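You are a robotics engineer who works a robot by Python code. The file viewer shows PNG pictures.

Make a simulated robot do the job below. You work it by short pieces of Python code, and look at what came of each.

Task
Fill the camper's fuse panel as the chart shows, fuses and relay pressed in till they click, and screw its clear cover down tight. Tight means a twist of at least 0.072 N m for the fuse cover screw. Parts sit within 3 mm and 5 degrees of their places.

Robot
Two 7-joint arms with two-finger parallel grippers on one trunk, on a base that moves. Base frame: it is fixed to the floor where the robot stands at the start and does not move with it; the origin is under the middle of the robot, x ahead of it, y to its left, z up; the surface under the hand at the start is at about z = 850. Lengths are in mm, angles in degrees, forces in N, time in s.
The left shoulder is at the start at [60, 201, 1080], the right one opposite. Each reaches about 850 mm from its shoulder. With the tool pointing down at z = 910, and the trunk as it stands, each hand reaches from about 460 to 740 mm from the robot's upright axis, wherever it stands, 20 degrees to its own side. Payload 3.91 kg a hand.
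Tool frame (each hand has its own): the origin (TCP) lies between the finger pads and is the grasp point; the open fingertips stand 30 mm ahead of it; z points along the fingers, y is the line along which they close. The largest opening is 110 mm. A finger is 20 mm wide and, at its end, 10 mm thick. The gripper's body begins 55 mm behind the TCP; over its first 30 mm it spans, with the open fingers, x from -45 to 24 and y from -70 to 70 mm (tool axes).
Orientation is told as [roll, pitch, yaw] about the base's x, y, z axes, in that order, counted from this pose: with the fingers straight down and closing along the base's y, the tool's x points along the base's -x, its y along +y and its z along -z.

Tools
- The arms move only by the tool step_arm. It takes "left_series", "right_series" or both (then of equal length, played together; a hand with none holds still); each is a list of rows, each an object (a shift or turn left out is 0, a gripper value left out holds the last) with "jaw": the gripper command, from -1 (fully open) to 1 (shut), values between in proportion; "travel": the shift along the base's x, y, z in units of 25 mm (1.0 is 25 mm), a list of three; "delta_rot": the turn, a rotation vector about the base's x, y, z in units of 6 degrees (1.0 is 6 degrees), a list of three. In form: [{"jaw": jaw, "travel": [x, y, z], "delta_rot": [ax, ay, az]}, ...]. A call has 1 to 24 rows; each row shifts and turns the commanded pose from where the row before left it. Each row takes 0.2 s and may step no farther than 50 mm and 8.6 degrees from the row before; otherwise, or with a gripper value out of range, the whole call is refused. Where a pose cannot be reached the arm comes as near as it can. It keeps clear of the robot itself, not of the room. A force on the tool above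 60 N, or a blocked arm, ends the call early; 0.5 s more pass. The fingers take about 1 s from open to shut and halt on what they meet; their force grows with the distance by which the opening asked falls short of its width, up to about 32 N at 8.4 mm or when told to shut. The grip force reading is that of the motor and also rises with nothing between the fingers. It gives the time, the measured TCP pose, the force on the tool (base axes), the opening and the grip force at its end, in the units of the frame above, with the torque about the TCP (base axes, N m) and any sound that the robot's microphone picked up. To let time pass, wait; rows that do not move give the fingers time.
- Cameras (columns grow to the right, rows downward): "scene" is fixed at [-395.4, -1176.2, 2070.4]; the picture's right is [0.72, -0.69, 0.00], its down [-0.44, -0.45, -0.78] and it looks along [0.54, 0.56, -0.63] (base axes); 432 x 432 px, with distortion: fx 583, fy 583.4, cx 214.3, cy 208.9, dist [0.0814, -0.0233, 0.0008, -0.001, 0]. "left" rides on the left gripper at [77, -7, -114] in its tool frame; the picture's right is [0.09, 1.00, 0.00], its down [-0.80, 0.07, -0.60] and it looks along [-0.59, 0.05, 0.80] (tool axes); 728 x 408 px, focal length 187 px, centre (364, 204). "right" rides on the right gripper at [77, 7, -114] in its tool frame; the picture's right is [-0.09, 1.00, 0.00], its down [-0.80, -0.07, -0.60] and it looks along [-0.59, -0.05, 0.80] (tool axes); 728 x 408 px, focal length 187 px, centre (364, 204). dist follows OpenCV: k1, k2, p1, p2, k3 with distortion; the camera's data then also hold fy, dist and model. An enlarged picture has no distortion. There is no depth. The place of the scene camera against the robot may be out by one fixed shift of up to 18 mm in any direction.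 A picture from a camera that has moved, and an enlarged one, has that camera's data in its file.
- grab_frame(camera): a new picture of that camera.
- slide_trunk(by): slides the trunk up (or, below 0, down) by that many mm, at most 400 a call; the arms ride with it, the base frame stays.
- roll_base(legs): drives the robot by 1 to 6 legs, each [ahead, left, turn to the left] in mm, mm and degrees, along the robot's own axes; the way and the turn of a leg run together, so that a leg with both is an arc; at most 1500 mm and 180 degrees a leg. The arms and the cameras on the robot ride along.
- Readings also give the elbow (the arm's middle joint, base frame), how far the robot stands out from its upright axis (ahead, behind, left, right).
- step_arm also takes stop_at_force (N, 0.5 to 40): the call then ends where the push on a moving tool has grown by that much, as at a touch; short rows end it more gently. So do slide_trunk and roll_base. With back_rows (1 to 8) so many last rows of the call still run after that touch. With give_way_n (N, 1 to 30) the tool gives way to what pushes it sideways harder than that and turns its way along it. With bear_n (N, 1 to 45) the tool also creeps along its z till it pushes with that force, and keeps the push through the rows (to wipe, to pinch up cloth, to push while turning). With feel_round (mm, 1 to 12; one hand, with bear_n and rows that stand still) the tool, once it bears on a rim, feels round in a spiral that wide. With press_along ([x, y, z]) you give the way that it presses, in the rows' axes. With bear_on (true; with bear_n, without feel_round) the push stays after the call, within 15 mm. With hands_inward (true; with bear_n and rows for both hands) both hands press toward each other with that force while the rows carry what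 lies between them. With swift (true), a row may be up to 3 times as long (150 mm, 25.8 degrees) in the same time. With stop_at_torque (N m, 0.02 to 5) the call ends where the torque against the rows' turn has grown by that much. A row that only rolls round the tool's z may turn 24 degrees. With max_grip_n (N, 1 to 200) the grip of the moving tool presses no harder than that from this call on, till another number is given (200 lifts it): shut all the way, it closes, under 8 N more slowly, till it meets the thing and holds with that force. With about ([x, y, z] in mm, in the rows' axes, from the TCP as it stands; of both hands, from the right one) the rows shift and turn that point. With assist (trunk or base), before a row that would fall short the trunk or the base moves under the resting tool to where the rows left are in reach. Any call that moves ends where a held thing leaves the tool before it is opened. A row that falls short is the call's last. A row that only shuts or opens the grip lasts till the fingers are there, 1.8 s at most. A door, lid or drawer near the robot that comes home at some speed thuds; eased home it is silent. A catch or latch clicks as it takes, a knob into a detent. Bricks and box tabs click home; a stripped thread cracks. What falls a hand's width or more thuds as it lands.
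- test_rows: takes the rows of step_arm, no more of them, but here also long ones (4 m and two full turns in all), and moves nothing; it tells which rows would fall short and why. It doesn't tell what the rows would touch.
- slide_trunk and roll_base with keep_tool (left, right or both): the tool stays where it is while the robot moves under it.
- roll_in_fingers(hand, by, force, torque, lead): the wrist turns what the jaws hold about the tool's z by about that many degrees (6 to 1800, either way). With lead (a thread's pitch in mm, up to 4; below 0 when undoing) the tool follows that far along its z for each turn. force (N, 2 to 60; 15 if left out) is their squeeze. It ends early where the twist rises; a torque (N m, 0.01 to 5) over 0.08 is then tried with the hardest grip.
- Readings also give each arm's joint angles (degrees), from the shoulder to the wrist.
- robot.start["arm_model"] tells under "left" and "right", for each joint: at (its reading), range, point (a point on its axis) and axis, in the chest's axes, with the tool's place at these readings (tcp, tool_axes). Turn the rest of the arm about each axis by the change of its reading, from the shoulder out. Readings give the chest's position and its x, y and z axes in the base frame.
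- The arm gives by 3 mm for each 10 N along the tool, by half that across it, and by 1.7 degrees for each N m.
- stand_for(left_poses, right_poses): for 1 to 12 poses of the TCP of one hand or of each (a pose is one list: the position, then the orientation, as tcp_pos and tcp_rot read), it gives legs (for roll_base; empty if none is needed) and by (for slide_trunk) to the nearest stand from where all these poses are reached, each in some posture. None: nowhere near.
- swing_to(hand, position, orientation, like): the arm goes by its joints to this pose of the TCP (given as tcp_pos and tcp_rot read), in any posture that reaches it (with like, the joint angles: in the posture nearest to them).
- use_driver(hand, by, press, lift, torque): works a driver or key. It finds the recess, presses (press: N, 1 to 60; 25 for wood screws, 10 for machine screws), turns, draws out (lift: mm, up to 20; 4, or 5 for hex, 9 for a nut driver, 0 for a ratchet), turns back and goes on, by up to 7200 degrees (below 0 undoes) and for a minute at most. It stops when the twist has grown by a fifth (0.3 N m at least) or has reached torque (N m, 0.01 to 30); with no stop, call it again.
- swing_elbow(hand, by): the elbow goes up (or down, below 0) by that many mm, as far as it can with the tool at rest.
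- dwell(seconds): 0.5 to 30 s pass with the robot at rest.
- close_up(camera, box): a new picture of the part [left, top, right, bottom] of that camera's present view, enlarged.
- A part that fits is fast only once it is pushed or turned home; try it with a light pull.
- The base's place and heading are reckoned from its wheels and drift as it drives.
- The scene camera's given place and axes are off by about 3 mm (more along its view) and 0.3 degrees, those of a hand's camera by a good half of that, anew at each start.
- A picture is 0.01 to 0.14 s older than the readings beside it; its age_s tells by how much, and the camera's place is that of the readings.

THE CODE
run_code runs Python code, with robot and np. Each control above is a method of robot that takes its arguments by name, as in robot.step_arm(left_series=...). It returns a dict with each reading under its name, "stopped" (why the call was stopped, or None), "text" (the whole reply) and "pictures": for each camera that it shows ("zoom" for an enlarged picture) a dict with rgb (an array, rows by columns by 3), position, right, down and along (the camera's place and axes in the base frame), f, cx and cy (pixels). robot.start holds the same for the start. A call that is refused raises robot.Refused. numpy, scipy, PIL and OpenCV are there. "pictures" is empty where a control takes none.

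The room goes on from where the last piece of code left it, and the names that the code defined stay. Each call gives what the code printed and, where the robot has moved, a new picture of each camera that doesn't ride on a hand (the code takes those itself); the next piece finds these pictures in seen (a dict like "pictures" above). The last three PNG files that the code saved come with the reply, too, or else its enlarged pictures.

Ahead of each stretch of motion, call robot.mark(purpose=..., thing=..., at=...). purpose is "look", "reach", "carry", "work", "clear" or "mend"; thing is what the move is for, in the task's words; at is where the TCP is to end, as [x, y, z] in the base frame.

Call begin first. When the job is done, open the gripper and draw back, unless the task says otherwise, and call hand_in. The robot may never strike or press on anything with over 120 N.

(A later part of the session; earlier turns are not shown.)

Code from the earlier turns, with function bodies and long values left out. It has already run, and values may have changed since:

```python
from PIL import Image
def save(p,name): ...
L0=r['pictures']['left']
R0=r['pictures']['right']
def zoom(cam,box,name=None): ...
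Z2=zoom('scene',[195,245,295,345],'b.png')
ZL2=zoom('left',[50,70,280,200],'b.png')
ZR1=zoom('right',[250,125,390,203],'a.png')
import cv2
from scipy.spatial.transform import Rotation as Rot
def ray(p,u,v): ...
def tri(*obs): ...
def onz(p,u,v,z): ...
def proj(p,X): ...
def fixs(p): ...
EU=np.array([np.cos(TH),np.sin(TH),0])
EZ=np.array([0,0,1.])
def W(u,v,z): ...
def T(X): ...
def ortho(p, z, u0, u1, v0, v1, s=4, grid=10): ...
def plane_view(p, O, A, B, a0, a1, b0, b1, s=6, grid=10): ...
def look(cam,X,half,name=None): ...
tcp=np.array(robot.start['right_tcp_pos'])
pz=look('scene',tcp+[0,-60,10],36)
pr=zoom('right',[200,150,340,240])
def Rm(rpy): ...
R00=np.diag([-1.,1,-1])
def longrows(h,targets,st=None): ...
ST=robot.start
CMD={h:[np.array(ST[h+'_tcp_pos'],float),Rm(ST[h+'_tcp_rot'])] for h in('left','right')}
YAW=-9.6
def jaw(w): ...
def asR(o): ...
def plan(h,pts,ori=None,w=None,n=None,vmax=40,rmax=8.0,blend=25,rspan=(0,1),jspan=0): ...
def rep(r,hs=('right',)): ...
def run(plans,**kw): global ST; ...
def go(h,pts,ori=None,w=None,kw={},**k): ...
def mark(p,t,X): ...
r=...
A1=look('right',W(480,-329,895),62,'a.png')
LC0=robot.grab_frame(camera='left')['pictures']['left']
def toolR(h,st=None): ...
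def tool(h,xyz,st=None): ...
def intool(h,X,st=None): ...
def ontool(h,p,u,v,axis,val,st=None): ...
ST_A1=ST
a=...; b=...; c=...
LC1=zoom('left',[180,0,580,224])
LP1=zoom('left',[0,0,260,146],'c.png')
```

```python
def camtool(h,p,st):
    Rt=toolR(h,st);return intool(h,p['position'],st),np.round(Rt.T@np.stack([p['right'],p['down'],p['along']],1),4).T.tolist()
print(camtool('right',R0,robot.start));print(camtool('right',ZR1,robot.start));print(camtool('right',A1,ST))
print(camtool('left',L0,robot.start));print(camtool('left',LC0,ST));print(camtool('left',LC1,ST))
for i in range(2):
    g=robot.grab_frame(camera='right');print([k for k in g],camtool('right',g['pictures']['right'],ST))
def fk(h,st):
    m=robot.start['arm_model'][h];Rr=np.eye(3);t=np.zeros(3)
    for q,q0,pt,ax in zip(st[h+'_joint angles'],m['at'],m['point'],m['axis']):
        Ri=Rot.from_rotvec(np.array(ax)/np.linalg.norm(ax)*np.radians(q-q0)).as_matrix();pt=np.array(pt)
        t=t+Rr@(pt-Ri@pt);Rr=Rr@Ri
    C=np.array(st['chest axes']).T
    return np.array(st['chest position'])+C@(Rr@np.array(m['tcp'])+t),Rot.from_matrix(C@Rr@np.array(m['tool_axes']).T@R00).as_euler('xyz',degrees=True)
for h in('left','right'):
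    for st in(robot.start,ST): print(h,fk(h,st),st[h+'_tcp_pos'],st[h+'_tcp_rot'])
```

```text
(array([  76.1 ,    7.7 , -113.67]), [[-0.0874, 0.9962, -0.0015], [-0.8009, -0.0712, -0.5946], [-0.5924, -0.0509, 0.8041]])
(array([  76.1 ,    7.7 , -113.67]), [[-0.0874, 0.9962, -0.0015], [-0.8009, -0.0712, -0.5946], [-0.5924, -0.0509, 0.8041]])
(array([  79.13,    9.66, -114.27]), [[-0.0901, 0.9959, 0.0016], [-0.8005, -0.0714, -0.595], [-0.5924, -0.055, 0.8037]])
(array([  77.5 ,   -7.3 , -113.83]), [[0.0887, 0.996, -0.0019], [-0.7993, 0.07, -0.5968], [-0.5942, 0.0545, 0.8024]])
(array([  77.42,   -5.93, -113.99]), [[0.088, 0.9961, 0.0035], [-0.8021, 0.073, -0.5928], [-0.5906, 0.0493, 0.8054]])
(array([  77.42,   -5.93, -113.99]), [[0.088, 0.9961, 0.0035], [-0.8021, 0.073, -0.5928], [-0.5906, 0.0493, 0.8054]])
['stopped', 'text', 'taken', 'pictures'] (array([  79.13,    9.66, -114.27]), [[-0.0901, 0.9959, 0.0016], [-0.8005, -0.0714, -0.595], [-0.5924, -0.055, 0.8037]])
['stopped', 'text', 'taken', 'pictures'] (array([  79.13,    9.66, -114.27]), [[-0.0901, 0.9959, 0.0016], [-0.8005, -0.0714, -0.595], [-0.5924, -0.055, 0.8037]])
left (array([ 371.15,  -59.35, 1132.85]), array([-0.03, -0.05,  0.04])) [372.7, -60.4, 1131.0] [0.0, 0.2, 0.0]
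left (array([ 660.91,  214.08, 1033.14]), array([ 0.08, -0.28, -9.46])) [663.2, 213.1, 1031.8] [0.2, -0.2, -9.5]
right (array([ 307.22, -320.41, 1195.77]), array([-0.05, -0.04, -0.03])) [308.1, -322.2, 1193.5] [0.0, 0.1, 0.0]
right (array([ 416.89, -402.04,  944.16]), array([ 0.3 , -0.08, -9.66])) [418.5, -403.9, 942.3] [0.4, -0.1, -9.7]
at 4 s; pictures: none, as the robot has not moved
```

```python
def orth(M): U,_,Vt=np.linalg.svd(M);return U@Vt
CAMR={'right':orth(np.array([[-0.0887,0.996,0],[-0.8007,-0.0713,-0.5948],[-0.5924,-0.053,0.804]]).T),
      'left':orth(np.array([[0.0884,0.996,0.0008],[-0.8007,0.0715,-0.5948],[-0.5924,0.052,0.804]]).T)}
CAMP={'right':np.array([77.4,7.4,-114.2]),'left':np.array([77.,-7.,-114.])}
def vtool(h,p):
    Rt=orth(np.stack([p['right'],p['down'],p['along']],1))@CAMR[h].T
    return np.array(p['position'])-Rt@CAMP[h],Rt
def vtip(h,p,xyz=(0,0,30)):
    o,Rt=vtool(h,p);return o+Rt@np.array(xyz,float)
def vrpy(h,p): return Rot.from_matrix(vtool(h,p)[1]@R00).as_euler('xyz',degrees=True)
def vin(h,p,X): o,Rt=vtool(h,p);return Rt.T@(np.array(X)-o)
def von(h,p,u,v,axis,val):
    o,d=ray(p,u,v);o=vin(h,p,o);d=vtool(h,p)[1].T@d;return o+d*(val-o[axis])/d[axis]
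def vnow(h,pr=True):
    p=robot.grab_frame(camera=h)['pictures'][h]
    if pr: print('   vtip',T(vtip(h,p)),'vrpy',vrpy(h,p),'vtcp-cmd',T(vtip(h,p,(0,0,0))-CMD[h][0]))
    return p
def grip(h,w,**kw):
    global ST
    r=robot.step_arm(**{h+'_series':[{'jaw':jaw(w)}]},**kw);ST=r;rep(r,(h,));return r
vnow('right')
mark('reach','40 A fuse',W(480,-331,903.7))
r=go('right',[W(480,-331,903.7)],n=4)
p=vnow('right')
A2=look('right',W(480,-329,885),62,'a.png')
```

```text
vtip [ 478.34 -326.31  912.41] vrpy [ 0.31 -0.11 -9.78] vtcp-cmd [-1.72  2.53  0.41]
right t 5.2 uvz [ 478.57 -329.    904.3 ] cmd [ 480.  -331.   903.7] rot [0.3, -0.1, -9.8] F [0.03 0.41 0.2 ] M [-0.02, 0.01, 0.02] w 16.4 g 0.2 stop None
    ["right joints allow a turn about the tool's z of: [240.0, -180.0]"]
   vtip [ 479.45 -328.68  874.41] vrpy [ 0.31 -0.03 -9.82] vtcp-cmd [-0.57  2.16  0.71]
at 5 s; pictures: scene, a.png
```

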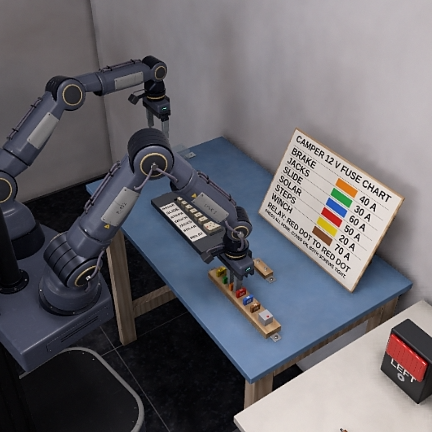

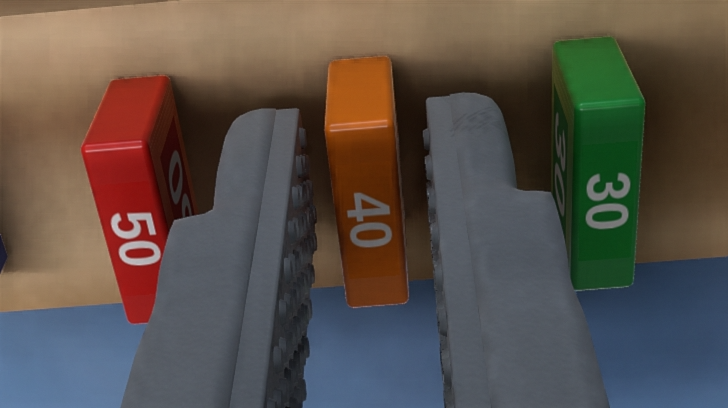

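```python
ST_A2=ST
print([T(onz(A2,*q,889.3)) for q in[(325,127),(395,121),(346,308),(409,303)]])
print([T(onz(A2,*q,867.7)) for q in[(329,59),(391,55)]])
print('pads',von('right',A2,299,108,2,30),von('right',A2,426,97,2,30))
print('fk',T(fk('right',ST_A1)[0]),T(fk('right',ST)[0]))
print('cam',T(vtip('right',A1,(0,0,0))),T(vtip('right',A2,(0,0,0))))
print(T(onz(LP1,609,225,868)))
```

```text
[array([ 465.55, -332.83,  889.3 ]), array([ 465.56, -323.7 ,  889.3 ]), array([ 494.7 , -333.18,  889.3 ]), array([ 494.69, -323.96,  889.3 ])]
[array([ 465.38, -332.82,  867.7 ]), array([ 465.62, -323.77,  867.7 ])]
pads [ 9.86 -8.83 30.  ] [ 9.94  9.42 30.  ]
fk [ 478.1  -326.88  944.16] [ 477.99 -330.51  905.91]
cam [ 478.28 -326.47  942.41] [ 479.43 -328.84  904.41]
[572.17 135.35 868.  ]
at 5 s; pictures: none, as the robot has not moved
```

```python
def cfix(h,p):
    q=dict(p);o,Rt=vtool(h,p);q['position']=CMD[h][0]+Rt@CAMP[h];return q
mark('reach','40 A fuse',W(480,-331,903.7))
r=grip('right',0)
A3=cfix('right',look('right',W(480,-329,885),62,'a.png'))
tgt=W(573,87,939)
mark('carry','40 A fuse to the BRAKE socket',W(573,87,920))
r=go('right',[W(480,-331,965),W(573,87,965),tgt],blend=25)
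A4=cfix('right',look('right',W(573,88,888),62,'b.png'))
vnow('right')
print(r['right_joint angles'],r['right_elbow'],r['left_tcp_pos'])
A4L=look('left',W(573,88,895),70,'c.png')
```

```text
right t 5.7 uvz [ 478.55 -330.11  904.1 ] cmd [ 480.  -331.   903.7] rot [0.0, -0.4, -9.8] F [-1.07  0.33  0.  ] M [0.0, -0.02, 0.03] w 7.9 g 31.8 stop None
    ["right joints allow a turn about the tool's z of: [240.0, -180.0]"]
right t 9.9 uvz [571.86  88.41 940.8 ] cmd [573.  87. 939.] rot [0.0, -0.4, -9.8] F [0.05 0.31 0.3 ] M [0.02, -0.01, 0.0] w 7.5 g 31.6 stop None
    ["right joints allow a turn about the tool's z of: [170.0, -220.0]"]
   vtip [572.66  90.6  911.93] vrpy [ 0.05 -0.4  -9.7 ] vtcp-cmd [-0.55  3.57  2.93]
[-35.5, 63.0, -28.3, 63.5, 6.7, 63.5, 26.5] [305.2, -90.3, 1280.5] [662.2, 214.6, 1031.5]
at 10 s; pictures: scene, a.png, b.png, c.png
```

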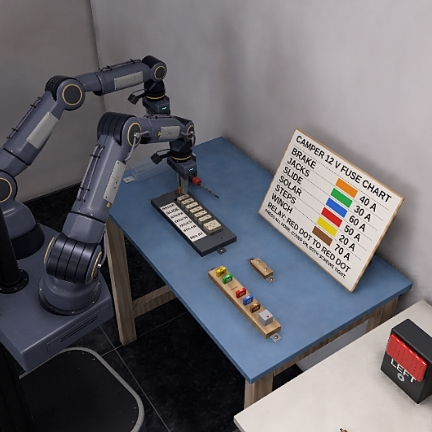

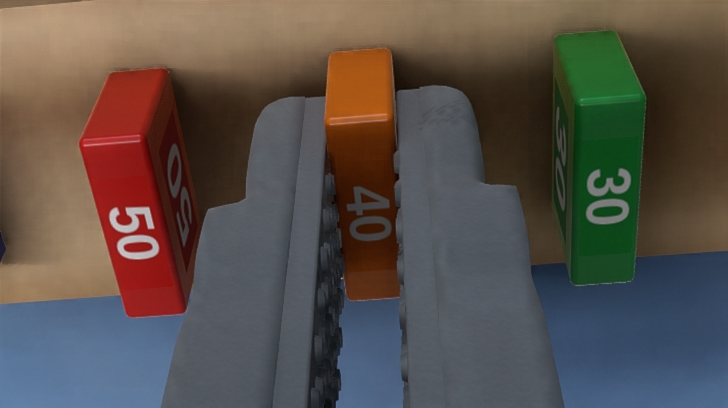

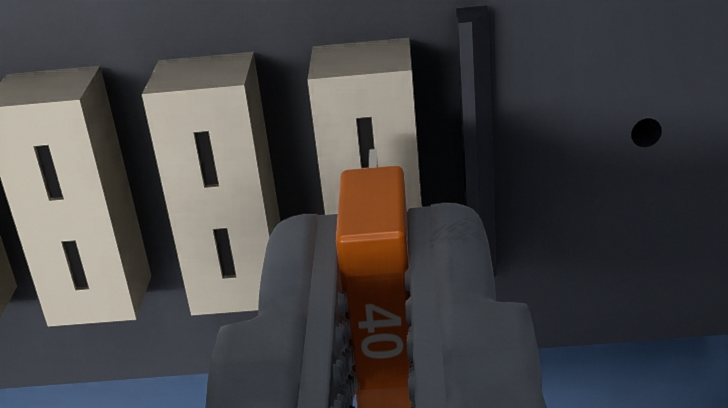

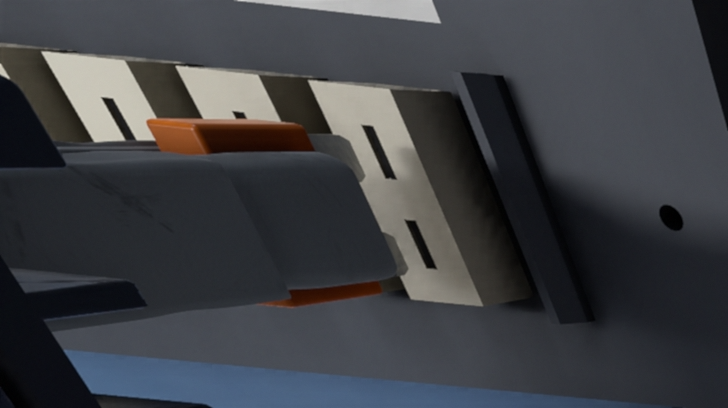

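```python
from scipy.optimize import least_squares
from scipy import ndimage as ndi
def slots(p,thr=70):
    g=p['rgb'].astype(float).mean(2);lab,n=ndi.label(g<thr);out=[]
    for i,sl in enumerate(ndi.find_objects(lab)):
        m=lab==i+1;a=m.sum()
        if a<120 or a>2500: continue
        ring=ndi.binary_dilation(m,iterations=6)&~ndi.binary_dilation(m,iterations=3)
        c=p['rgb'][ring].astype(float)
        if np.percentile(c.mean(1),3)<85 or np.percentile(c[:,0]-c[:,2],5)<3 or np.percentile(c[:,0]-c[:,2],95)>60: continue
        ys,xs=np.nonzero(ndi.binary_fill_holes(m))
        if xs.min()==0 or ys.min()==0 or xs.max()==g.shape[1]-1 or ys.max()==g.shape[0]-1: continue
        out.append((xs.mean()+.5,ys.mean()+.5,a))
    return out
sl=slots(A4);print(sl)
for z in(882,884):
    print(z,[T(onz(A4,a,b,z)) for a,b,_ in sl])
    print([T(onz(A4,*q,z)) for q in[(308,79),(412,70),(143,94),(244,85),(80,100),(48,326),(136,320),(364,117)]])
print('fuse in tool (rack)',[vin('right',A3,onz(A3,*q,z)) for q,z in[((325,119),889.3),((395,113),889.3),((346,301),889.3),((329,51),867.7),((391,47),867.7)]])
print('fuse in tool now',[von('right',A4,*q,2,z) for q,z in[((337,237),14.4),((406,231),14.4),((342,170),36),((403,166),36),((373,149),48.7)]])
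print('left view');sl=slots(A4L);print([T(onz(A4L,a,b,884)) for a,b,_ in sl])
v0=np.mean([T(onz(A4L,a,b,884))[1] for a,b,_ in sl])
Image.fromarray(plane_view(A4L,W(0,v0+1.5,0),EU,-EZ,545,600,-935,-870,s=10,grid=5)).save('a.png')
```

```text
[(np.float64(206.33248081841433), np.float64(159.2468030690537), np.int64(782)), (np.float64(48.69060402684564), np.float64(172.548322147651), np.int64(745)), (np.float64(224.74590163934425), np.float64(253.198956780924), np.int64(671)), (np.float64(75.31299524564184), np.float64(265.2036450079239), np.int64(631))]
882 [array([564.59,  59.53, 882.  ]), array([564.51,  33.22, 882.  ]), array([581.82,  59.51, 882.  ]), array([581.75,  33.18, 882.  ])]
[array([552.96,  77.83, 882.  ]), array([553.04,  94.14, 882.  ]), array([552.96,  51.6 , 882.  ]), array([552.99,  67.7 , 882.  ]), array([553.  ,  41.46, 882.  ]), array([593.42,  25.08, 882.  ]), array([593.64,  41.22, 882.  ]), array([559.86,  85.94, 882.  ])]
884 [array([563.78,  59.94, 884.  ]), array([563.69,  33.94, 884.  ]), array([580.8 ,  59.92, 884.  ]), array([580.73,  33.9 , 884.  ])]
[array([552.28,  78.02, 884.  ]), array([552.35,  94.14, 884.  ]), array([552.28,  52.1 , 884.  ]), array([552.31,  68.01, 884.  ]), array([552.32,  42.09, 884.  ]), array([592.27,  25.89, 884.  ]), array([592.48,  41.84, 884.  ]), array([559.1 ,  86.04, 884.  ])]
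fuse in tool (rack) [array([14.04, -4.06, 14.32]), array([14.08,  4.97, 14.32]), array([-15.05,  -4.32,  14.48]), array([14.08, -4.19, 35.92]), array([13.89,  4.77, 35.92])]
fuse in tool now [array([13.91, -4.04, 14.4 ]), array([13.97,  4.87, 14.4 ]), array([13.78, -4.04, 36.  ]), array([13.61,  4.79, 36.  ]), array([11.4 ,  0.16, 48.7 ])]
left view
[array([564.29,  87.16, 884.  ]), array([581.28,  87.23, 884.  ])]
at 10 s; pictures: a.png
```

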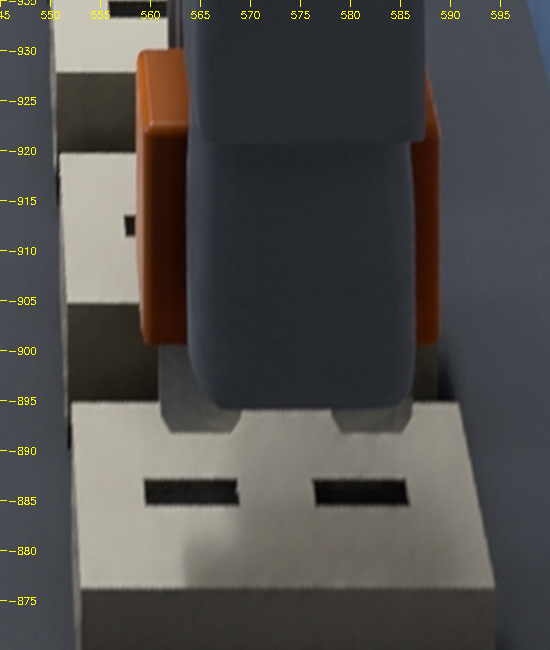

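```python
r=go('right',[W(571.7,85.65,934.5)],n=2)
A5=cfix('right',look('right',W(573,75,888),62,'a.png'))
sl=slots(A5);print([T(onz(A5,a,b,884)) for a,b,_ in sl],T(vtip('right',A5,(-0.6,0.3,48.7))),vrpy('right',A5))
A5L=look('left',W(573,88,895),62,'b.png')
Image.fromarray(plane_view(A5L,W(0,v0,0),EU,-EZ,545,600,-935,-870,s=10,grid=5)).save('c.png')
```

```text
right t 10.5 uvz [571.23  86.17 935.9 ] cmd [571.7   85.65 934.5 ] rot [0.0, -0.4, -9.8] F [-0.66 -0.92  1.  ] M [0.04, 0.02, 0.0] w 7.5 g 31.3 stop None
    ["right joints allow a turn about the tool's z of: [170.0, -220.0]"]
[array([563.32,  60.39, 884.  ]), array([563.21,  34.37, 884.  ]), array([580.24,  60.35, 884.  ]), array([580.19,  34.35, 884.  ])] [572.67  85.98 885.81] [ 0.04 -0.44 -9.74]
at 11 s; pictures: scene, a.png, b.png, c.png
```

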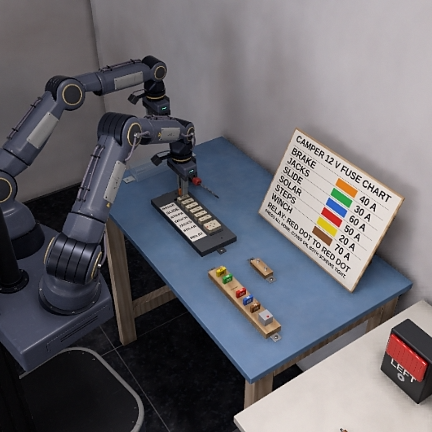

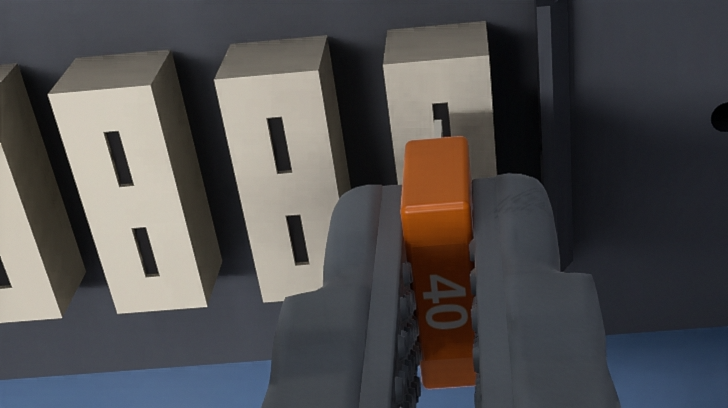

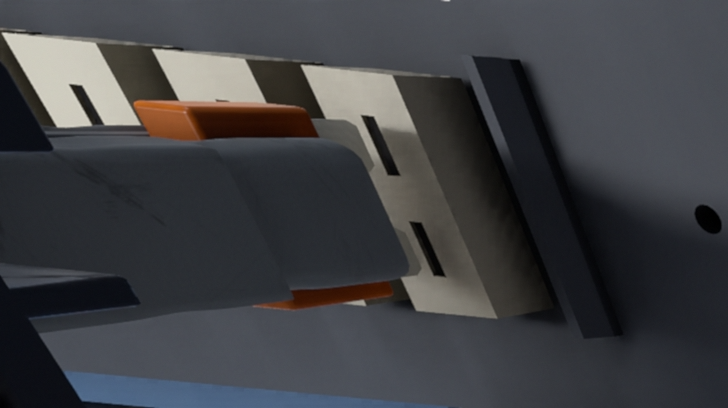

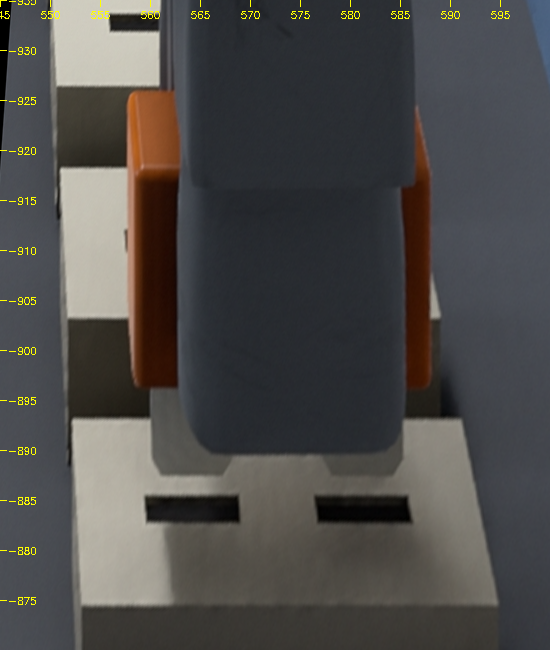

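```python
def lin(h,X,n,w=None,ori=None):
    p0,Ra=CMD[h];Rb=Ra if ori is None else asR(ori);rv=(Rb*Ra.inv()).as_rotvec(degrees=True)
    row={'travel':[float(x) for x in (np.array(X)-p0)/25/n],'delta_rot':[float(x) for x in rv/6/n]}
    if w is not None: row['jaw']=jaw(w)
    return [dict(row) for _ in range(n)],np.array(X,float),Rb
mark('work','press 40 A fuse into the BRAKE socket',W(571.5,85.95,921))
r=run({'right':lin('right',W(571.5,85.95,910),12)},stop_at_force=22)
A6=look('right',W(573,75,888),62,'a.png')
A6L=look('left',W(573,88,895),62,'b.png')
```

```text
right t 13.3 uvz [571.21  86.88 919.9 ] cmd [571.5   85.95 910.  ] rot [0.2, -0.6, -9.8] F [-0.31 -1.17 19.3 ] M [-0.07, 0.1, 0.03] w 7.5 g 31.6 stop None
    ["right joints allow a turn about the tool's z of: [170.0, -230.0]", 'heard: snap']
at 13 s; pictures: scene, a.png, b.png
```

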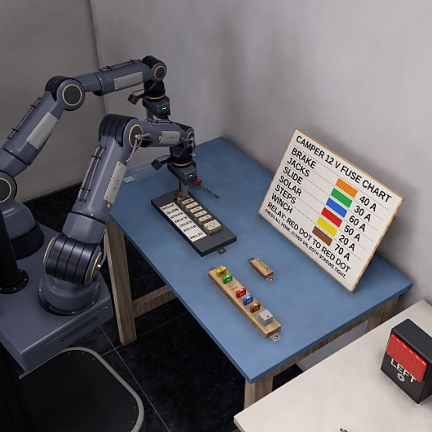

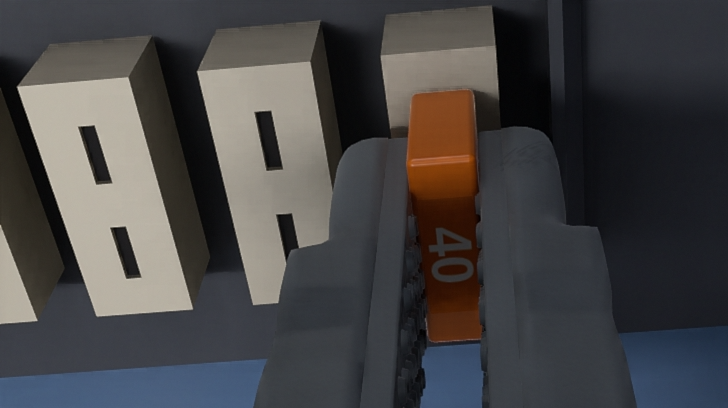

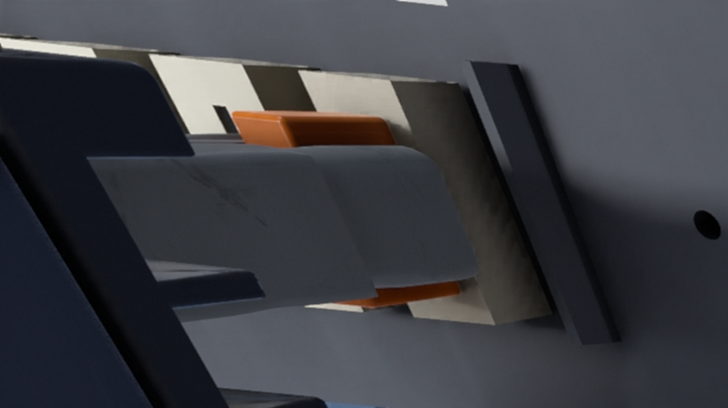

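```python
mark('work','light pull on the 40 A fuse',W(571.5,85.95,921))
r=run({'right':lin('right',W(571.5,85.95,913),1)})
Fz=r['right_wrist_force'][2]
if Fz>8:
    r=run({'right':lin('right',W(571.5,85.95,919.5),2)})
A7L=look('left',W(573,88,895),62,'b.png')
```

```text
right t 13.7 uvz [571.31  86.89 919.9 ] cmd [571.5   85.95 913.  ] rot [0.2, -0.6, -9.8] F [-0.23 -1.05 12.6 ] M [0.0, 0.01, 0.01] w 7.5 g 31.6 stop None
    ["right joints allow a turn about the tool's z of: [170.0, -230.0]"]
right t 14.3 uvz [571.33  86.79 920.  ] cmd [571.5   85.95 919.5 ] rot [0.2, -0.5, -9.8] F [ 2.69  1.47 -0.2 ] M [0.03, -0.07, 0.03] w 7.5 g 32.0 stop None
    ["right joints allow a turn about the tool's z of: [170.0, -230.0]"]
at 14 s; pictures: scene, b.png
```

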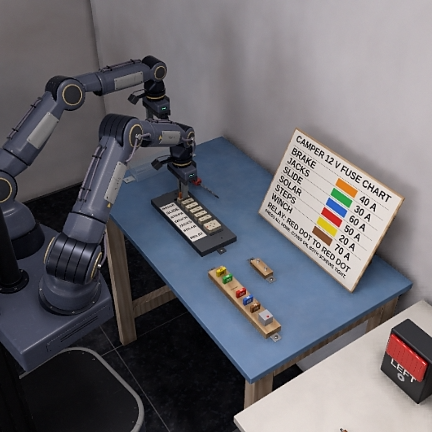

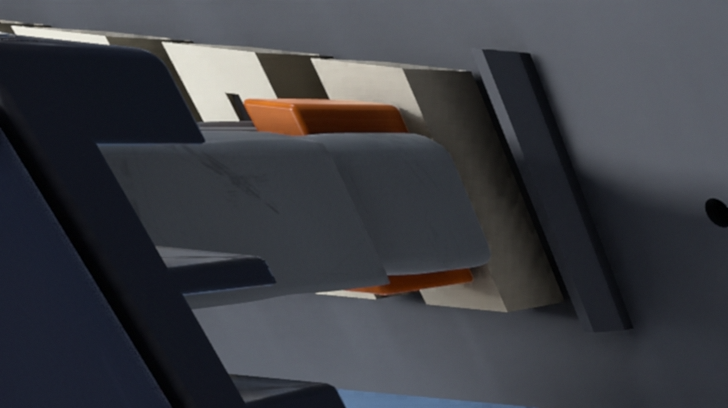

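```python
r=run({'right':lin('right',W(571.5,85.95,921.2),1)})
assert r['right_wrist_force'][2]<-1.5 and r['right_tcp_pos'][2]<920.8
mark('clear','40 A fuse',W(571.5,85.95,960))
r=grip('right',17)
A8=look('right',W(573,75,888),62,'a.png')
def reach_rack(name,v,z=903.7,ori=None,w=None):
    c=T(CMD['right'][0]);g=W(480.4,v,z)
    mark('reach',name,g)
    return go('right',[W(c[0],c[1],965),W(480.4,v,960),g],ori,w,blend=22)
r=reach_rack('30 A fuse',-298.9)
B1=cfix('right',look('right',W(480,-297,885),62,'b.png'))
B1L=look('left',W(573,88,895),62,'c.png')
```

```text
right t 14.7 uvz [571.33  86.79 920.  ] cmd [571.5   85.95 921.2 ] rot [0.2, -0.5, -9.8] F [ 3.47  1.09 -5.1 ] M [0.06, -0.12, 0.07] w 7.5 g 32.5 stop None
    ["right joints allow a turn about the tool's z of: [170.0, -230.0]"]
right t 16.4 uvz [571.47  87.12 920.8 ] cmd [571.5   85.95 921.2 ] rot [0.0, -0.4, -9.7] F [ 0.48 -0.43 -0.3 ] M [0.0, 0.01, -0.01] w 16.8 g 0.0 stop None
    ["right joints allow a turn about the tool's z of: [170.0, -230.0]"]
right t 20.2 uvz [ 480.86 -299.4   904.3 ] cmd [ 480.4 -298.9  903.7] rot [0.2, -0.2, -9.8] F [-0.71 -0.02 -0.5 ] M [0.01, -0.03, -0.02] w 16.8 g 0.1 stop None
    ["right joints allow a turn about the tool's z of: [240.0, -190.0]"]
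at 20 s; pictures: scene, a.png, b.png, c.png
```

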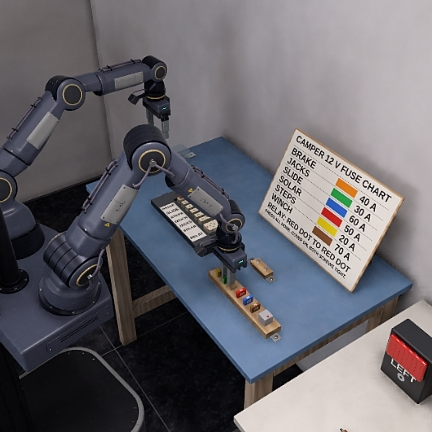

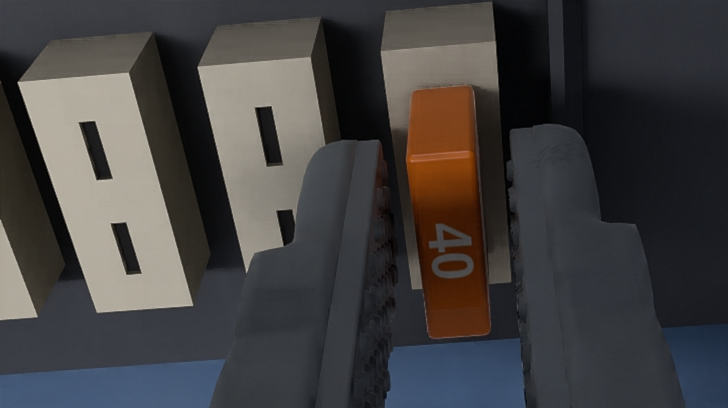

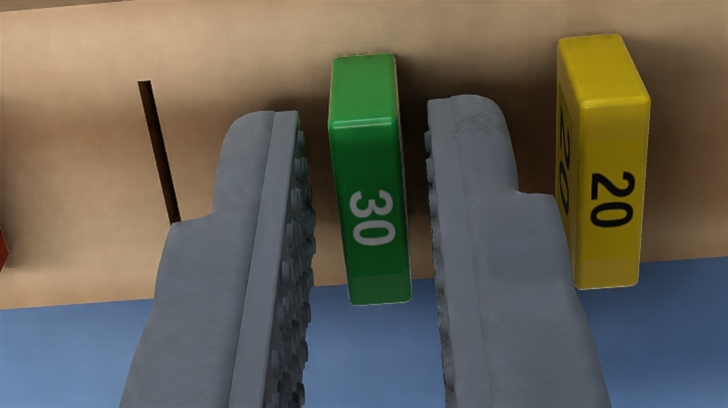

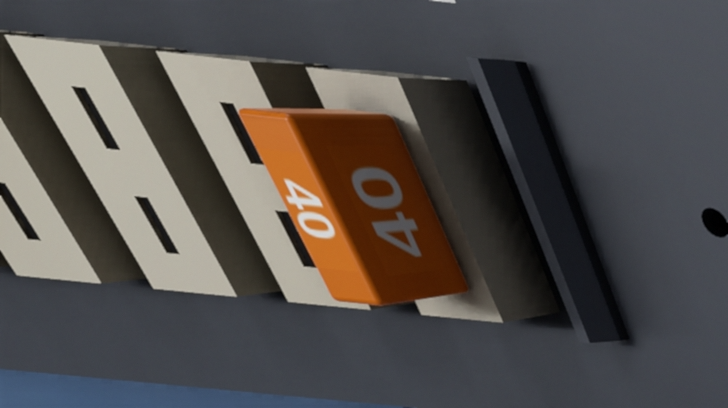

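```python
def carry_fuse(name,sock,v,u=571.8):
    r=grip('right',0)
    assert 6<r['right_grip_width']<10
    c=T(CMD['right'][0])
    mark('carry',name+' to the '+sock+' socket',W(u,v,935))
    r=go('right',[W(c[0],c[1],968),W(u,v,968),W(u,v,935)],blend=22)
    p=cfix('right',zoom('right',[294,120,418,190],'a.png'))
    sl=slots(p);print('slots',[T(onz(p,a,b,884))[:2] for a,b,_ in sl],'tip',T(vtip('right',p,(-0.3,0.3,48.7))),vrpy('right',p))
    pl=look('left',W(573,v,895),62)
    Image.fromarray(plane_view(pl,W(0,v+1.2,0),EU,-EZ,545,600,-925,-870,s=10,grid=5)).save('b.png')
    return p,pl
B2,B2L=carry_fuse('30 A fuse','JACKS',-18)
```

```text
right t 21.0 uvz [ 480.5  -298.45  905.7 ] cmd [ 480.4 -298.9  903.7] rot [0.2, -0.2, -9.7] F [ 0.21  0.54 -0.4 ] M [0.0, 0.02, 0.01] w 7.9 g 32.0 stop None
    ["right joints allow a turn about the tool's z of: [240.0, -190.0]"]
right t 24.6 uvz [571.15 -17.7  937.6 ] cmd [571.8 -18.  935. ] rot [0.2, -0.2, -9.8] F [ 0.26 -0.36  0.  ] M [-0.03, -0.02, 0.01] w 7.7 g 31.7 stop None
    ["right joints allow a turn about the tool's z of: [180.0, -220.0]"]
slots [array([563.4 , -43.22]), array([571.79, -75.77]), array([580.34, -43.26]), array([580.18, -84.27])] tip [572.31 -17.6  886.3 ] [ 0.12 -0.24 -9.67]
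at 25 s; pictures: scene, a.png, b.png
```

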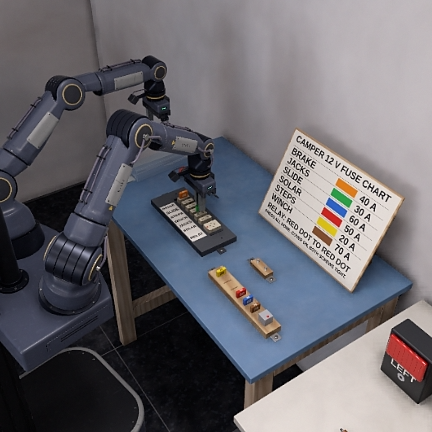

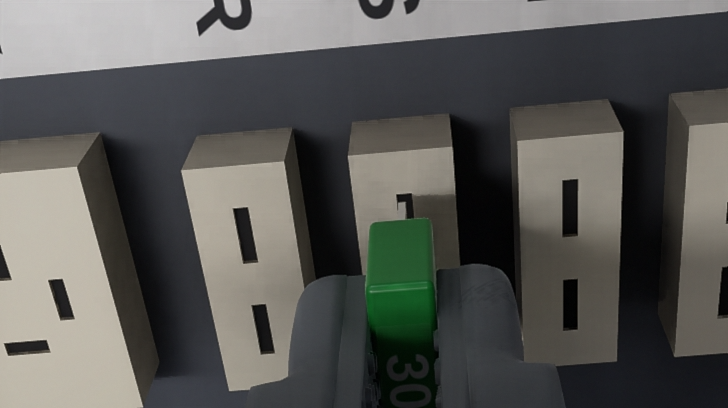

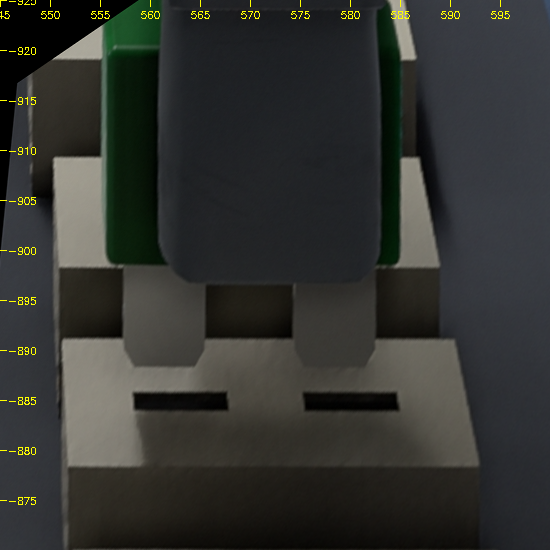

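```python
print([von('right',B2,*q,2,z) for q,z in[((367,287),14.4),((436,282),14.4),((371,223),36),((432,218),36),((401,202),48.7)]])
print([von('right',A5,*q,2,z) for q,z in[((401,210),14.4),((471,204),14.4),((405,142),36),((467,137),36),((437,120),48.7)]])
print([T(onz(B2,*q,884)) for q in[(404.5,194),(570,208),(570,304),(244.5,235),(263,328)]])
print([T(onz(A5,*q,884)) for q in[(440,103)]])
print([T(onz(B1,*q,889.3)) for q in[(328,125),(399,119),(349,306),(412,301)]])
print(T(B2L['position']),T(A5L['position']))
save(B2L,'a.png')
```

```text
[array([15.46, -3.77, 14.4 ]), array([15.37,  5.13, 14.4 ]), array([15.08, -3.93, 36.  ]), array([15.06,  4.93, 36.  ]), array([12.82,  0.13, 48.7 ])]
[array([13.6 , -4.14, 14.4 ]), array([13.64,  4.91, 14.4 ]), array([13.61, -4.28, 36.  ]), array([13.57,  4.72, 36.  ]), array([11.36,  0.07, 48.7 ])]
[array([558.84, -17.18, 884.  ]), array([563.5 ,   8.65, 884.  ]), array([580.36,   8.59, 884.  ]), array([563.3 , -43.37, 884.  ]), array([580.14, -43.27, 884.  ])]
[array([558.71,  86.44, 884.  ])]
[array([ 465.64, -302.45,  889.3 ]), array([ 465.62, -293.32,  889.3 ]), array([ 494.31, -302.62,  889.3 ]), array([ 494.25, -293.55,  889.3 ])]
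[ 540.05  314.87 1146.1 ] [ 540.1   315.19 1145.3 ]
at 25 s; pictures: a.png
```

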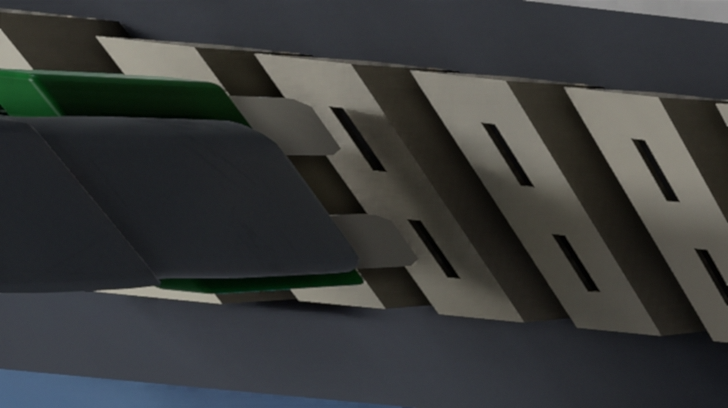

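```python
def seq(h,segs):
    keep=list(CMD[h]);rows=[]
    for s in segs:
        rr,X,Rb=lin(h,*s);rows+=rr;CMD[h]=[X,Rb]
    out=(rows,CMD[h][0],CMD[h][1]);CMD[h]=keep;return out
def press_fuse(name,du,dv,zend=910,stop=26):
    c=T(CMD['right'][0]);u,v=c[0]+du,c[1]+dv
    mark('work','press '+name+' home',W(u,v,920))
    r=run({'right':seq('right',[(W(u,v,c[2]-1),1),(W(u,v,zend),10)])},stop_at_force=stop)
    if r['stopped'] or 'heard' not in r['text']: return False
    z0=r['right_tcp_pos'][2];F=r['right_wrist_force'][2]
    zp=zend+(F+3.5)/2.1
    mark('work','light pull on '+name,W(u,v,zp))
    r=run({'right':lin('right',W(u,v,zp),3)})
    return r['right_tcp_pos'][2]<z0+1.0 and r['right_wrist_force'][2]<-1
ok=press_fuse('30 A fuse',1.6,0.5);print(ok)
B3=zoom('right',[294,120,418,190],'a.png');B3L=look('left',W(573,-18,895),62,'b.png')
```

```text
right t 27.1 uvz [572.46 -17.07 921.5 ] cmd [573.4 -17.5 910. ] rot [0.2, -0.2, -9.7] F [-4.7  -2.82 22.6 ] M [-0.07, 0.18, 0.02] w 7.7 g 31.7 stop None
    ["right joints allow a turn about the tool's z of: [190.0, -220.0]", 'heard: snap']
right t 28.0 uvz [572.58 -17.15 921.7 ] cmd [573.4  -17.5  922.43] rot [0.1, 0.0, -9.5] F [-0.73  0.69 -5.8 ] M [0.03, 0.03, -0.01] w 7.7 g 32.0 stop None
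    ["right joints allow a turn about the tool's z of: [180.0, -220.0]"]
True
at 28 s; pictures: scene, a.png, b.png
```

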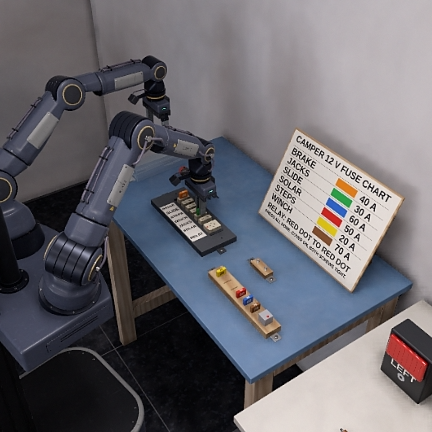

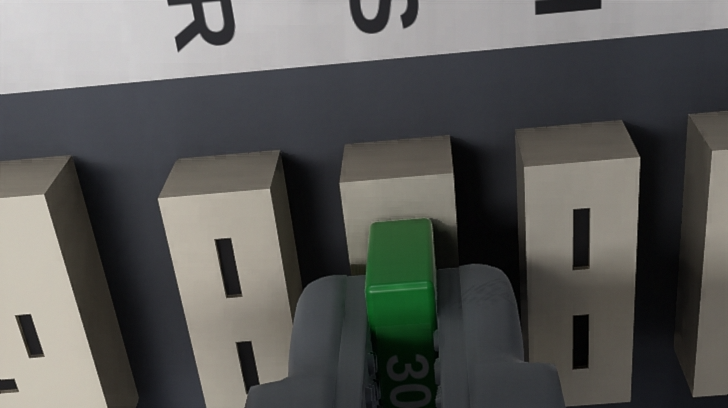

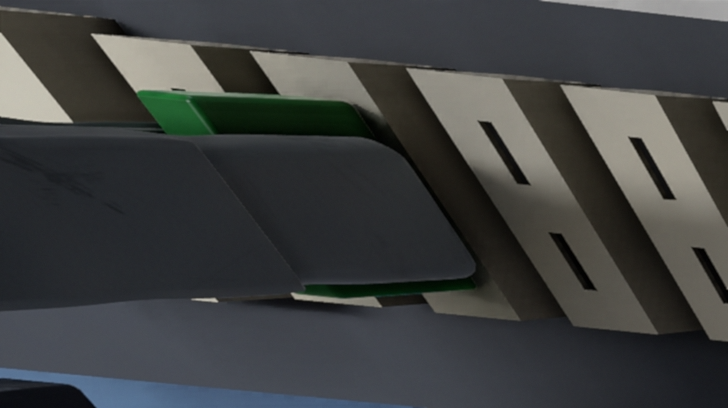

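```python
def release(name):
    c=T(CMD['right'][0]);mark('clear',name,W(c[0],c[1],960));return grip('right',17)
release('30 A fuse')
r=reach_rack('60 A fuse',-394.7)
C1=cfix('right',zoom('right',[294,120,418,200],'a.png'))
```

```text
right t 29.8 uvz [572.48 -17.17 921.6 ] cmd [573.4  -17.5  922.43] rot [0.0, -0.2, -9.6] F [-0.48 -0.18 -0.9 ] M [-0.01, -0.01, 0.01] w 16.8 g 0.1 stop None
    ["right joints allow a turn about the tool's z of: [180.0, -220.0]"]
right t 33.8 uvz [ 480.39 -394.31  905.  ] cmd [ 480.4 -394.7  903.7] rot [0.0, -0.2, -9.6] F [-0.57 -0.2   0.  ] M [0.01, 0.0, 0.0] w 16.8 g 0.0 stop None
    ["right joints allow a turn about the tool's z of: [250.0, -170.0]"]
at 34 s; pictures: scene, a.png
```

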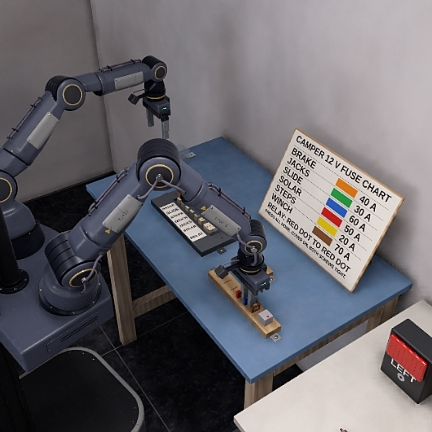

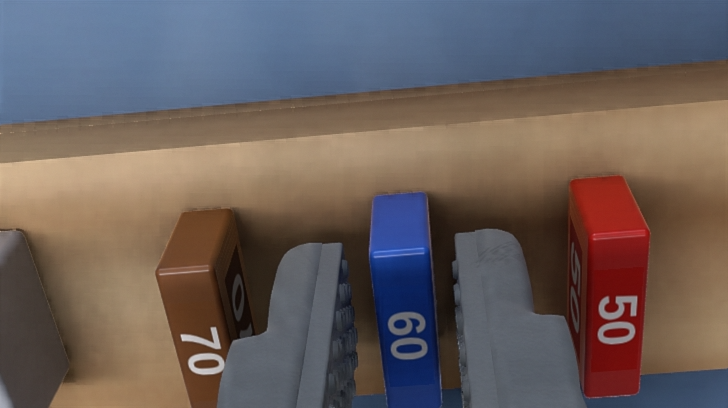

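```python
C2,C2L=carry_fuse('60 A fuse','SLIDE',60.3,u=572.5)
```

```text
right t 34.6 uvz [ 479.34 -395.3   904.3 ] cmd [ 480.4 -394.7  903.7] rot [0.1, -0.1, -9.6] F [ 0.2   0.03 -0.2 ] M [-0.01, -0.01, 0.01] w 7.6 g 31.4 stop None
    ["right joints allow a turn about the tool's z of: [250.0, -170.0]"]
right t 38.8 uvz [571.7   59.98 935.9 ] cmd [572.5  60.3 935. ] rot [0.0, -0.1, -9.6] F [ 0.25 -0.26  0.8 ] M [0.0, 0.01, 0.02] w 7.6 g 31.4 stop None
    ["right joints allow a turn about the tool's z of: [170.0, -220.0]"]
slots [array([563.65,  34.73]), array([563.58,   8.66]), array([580.68,  34.7 ]), array([580.63,   8.61])] tip [572.95  60.71 886.3 ] [ 0.13 -0.18 -9.63]
at 39 s; pictures: scene, a.png, b.png
```

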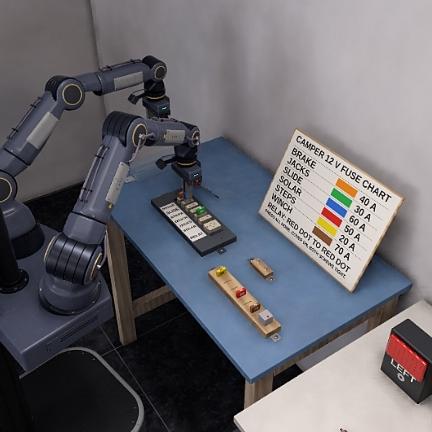

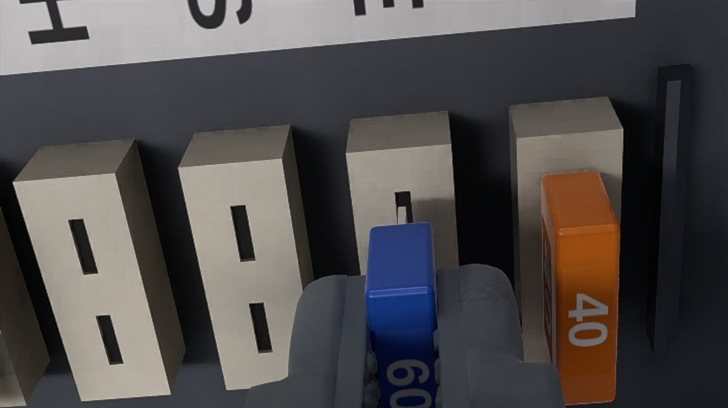

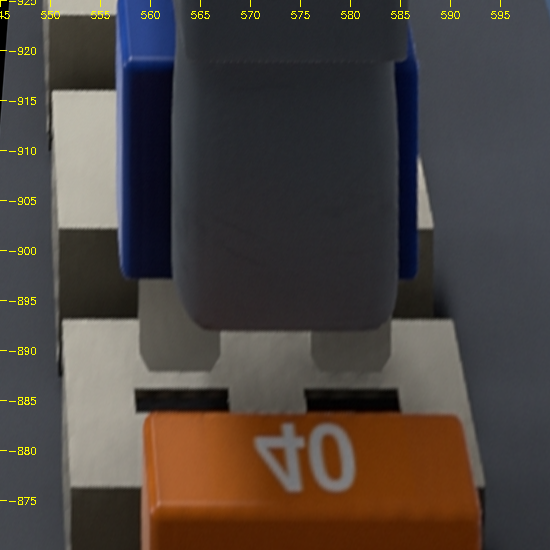

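```python
ok=press_fuse('60 A fuse',0.2,0.15);print(ok)
C3=zoom('right',[294,120,418,190],'a.png')
if ok:
    release('60 A fuse')
    r=reach_rack('50 A fuse',-362.7)
    D1=cfix('right',zoom('right',[294,120,418,200],'b.png'))
    look('left',W(573,40,895),70,'c.png')
```

```text
right t 41.4 uvz [571.98  60.13 920.2 ] cmd [572.7   60.45 910.  ] rot [0.1, -0.2, -9.6] F [-2.99 -1.52 21.9 ] M [0.01, 0.19, 0.02] w 7.6 g 32.0 stop None
    ["right joints allow a turn about the tool's z of: [170.0, -230.0]", 'heard: snap']
right t 42.2 uvz [572.08  60.15 920.3 ] cmd [572.7   60.45 922.1 ] rot [0.2, 0.0, -9.6] F [ 0.98  1.99 -4.6 ] M [0.05, -0.09, 0.0] w 7.6 g 31.4 stop None
    ["right joints allow a turn about the tool's z of: [170.0, -220.0]"]
True
right t 43.4 uvz [572.02  59.33 921.1 ] cmd [572.7   60.45 922.1 ] rot [0.1, -0.1, -9.6] F [ 0.15  0.33 -0.2 ] M [-0.01, 0.03, 0.01] w 16.6 g 0.0 stop None
    ["right joints allow a turn about the tool's z of: [170.0, -230.0]"]
right t 47.8 uvz [ 479.85 -361.74  905.5 ] cmd [ 480.4 -362.7  903.7] rot [0.1, -0.1, -9.6] F [ 0.54 -0.82  0.3 ] M [0.01, 0.0, 0.01] w 16.6 g 0.0 stop None
    ["right joints allow a turn about the tool's z of: [240.0, -180.0]"]
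at 48 s; pictures: scene, a.png, b.png, c.png
```

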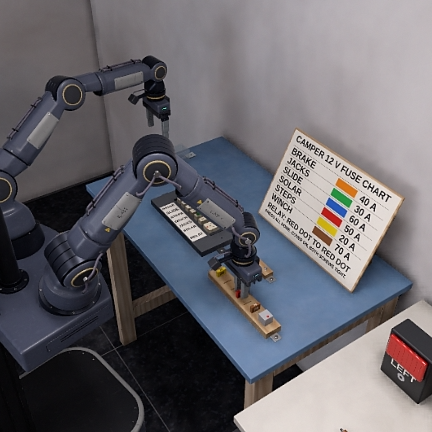

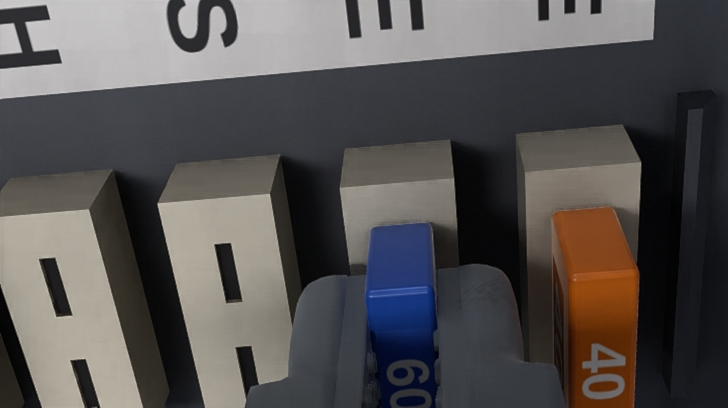

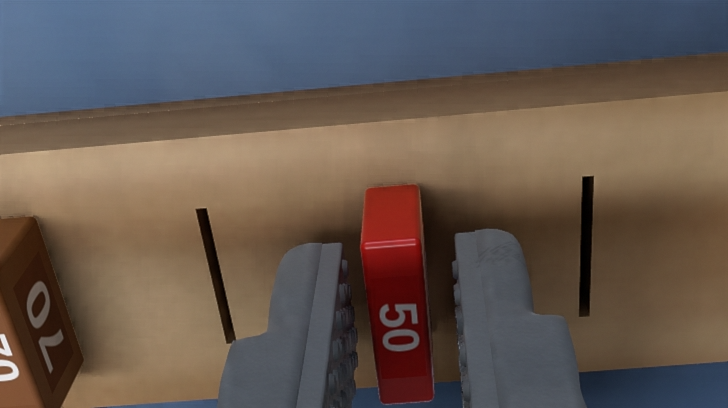

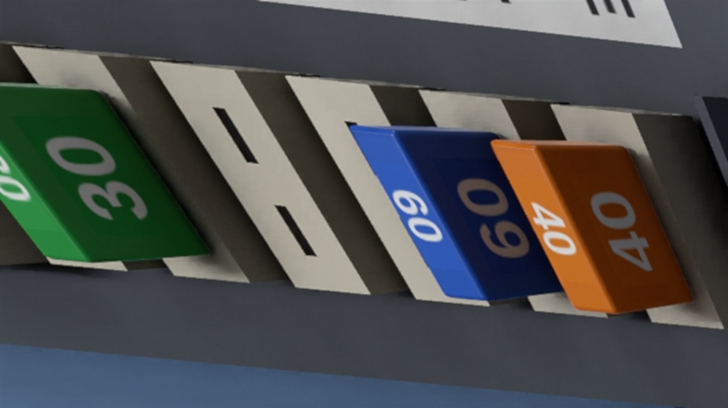

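```python
D2,D2L=carry_fuse('50 A fuse','SOLAR',-43.5,u=573.4)
```

```text
right t 48.5 uvz [ 479.58 -361.38  905.6 ] cmd [ 480.4 -362.7  903.7] rot [0.1, 0.0, -9.6] F [-1.28 -1.43  0.1 ] M [-0.01, -0.02, 0.02] w 7.7 g 31.7 stop None
    ["right joints allow a turn about the tool's z of: [240.0, -180.0]"]
right t 52.3 uvz [574.01 -42.98 936.3 ] cmd [573.4 -43.5 935. ] rot [0.1, 0.0, -9.6] F [ 0.18  0.13 -0.2 ] M [0.03, 0.0, 0.0] w 7.8 g 32.3 stop None
    ["right joints allow a turn about the tool's z of: [190.0, -220.0]"]
slots [array([563.73, -84.17]), array([571.82, -75.73]), array([571.77, -92.62]), array([580.21, -84.15])] tip [573.7  -43.09 886.3 ] [ 0.13 -0.   -9.58]
at 52 s; pictures: scene, a.png, b.png
```

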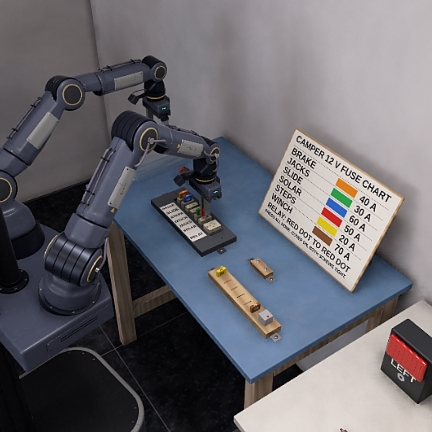

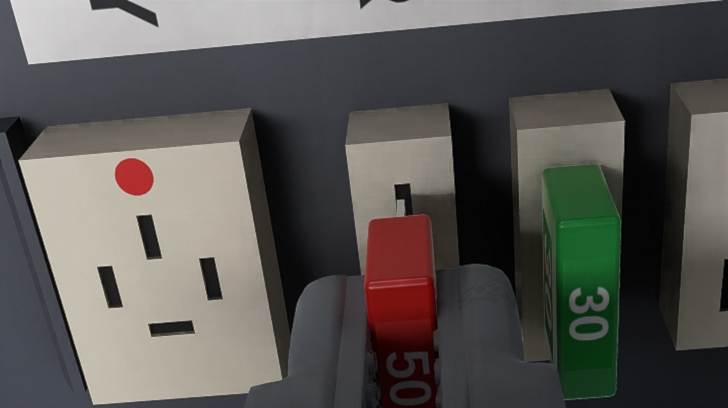

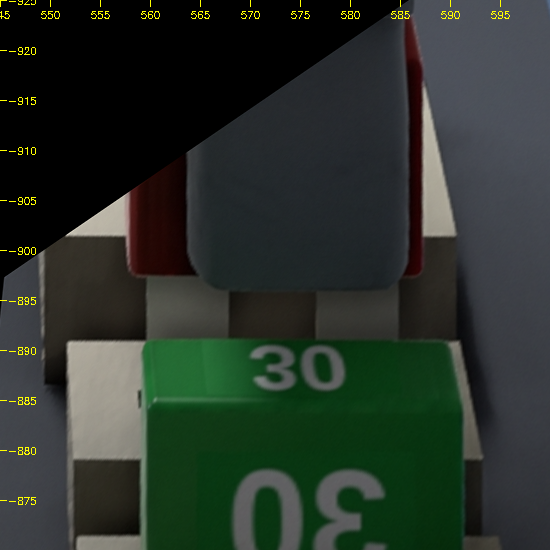

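```python
ok=press_fuse('50 A fuse',-0.1,0.1);print(ok)
D3=zoom('right',[294,120,418,190],'a.png')
if ok:
    release('50 A fuse')
    r=reach_rack('20 A fuse',-266.9)
    E1=cfix('right',zoom('right',[294,120,418,200],'b.png'))
```

```text
right t 54.8 uvz [573.51 -43.67 921.  ] cmd [573.3 -43.4 910. ] rot [0.0, -0.1, -9.6] F [-3.4 -2.1 22.6] M [-0.06, 0.19, 0.06] w 7.8 g 32.1 stop None
    ["right joints allow a turn about the tool's z of: [190.0, -220.0]", 'heard: snap']
right t 55.6 uvz [573.61 -43.65 921.1 ] cmd [573.3  -43.4  922.43] rot [0.0, 0.0, -9.6] F [ 0.85  0.35 -4.9 ] M [-0.01, -0.08, 0.02] w 7.8 g 32.2 stop None
    ["right joints allow a turn about the tool's z of: [190.0, -220.0]"]
True
right t 57.2 uvz [573.07 -43.44 921.5 ] cmd [573.3  -43.4  922.43] rot [0.0, 0.0, -9.6] F [0.72 0.53 0.1 ] M [0.02, -0.02, 0.0] w 16.9 g 0.1 stop None
    ["right joints allow a turn about the tool's z of: [190.0, -220.0]"]
right t 60.0 uvz [ 479.11 -267.44  903.4 ] cmd [ 480.4 -266.9  903.7] rot [0.1, 0.0, -9.6] F [-0.76 -0.33 -0.6 ] M [-0.02, 0.0, -0.02] w 16.9 g 0.0 stop None
    ["right joints allow a turn about the tool's z of: [230.0, -200.0]"]
at 60 s; pictures: scene, a.png, b.png
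```

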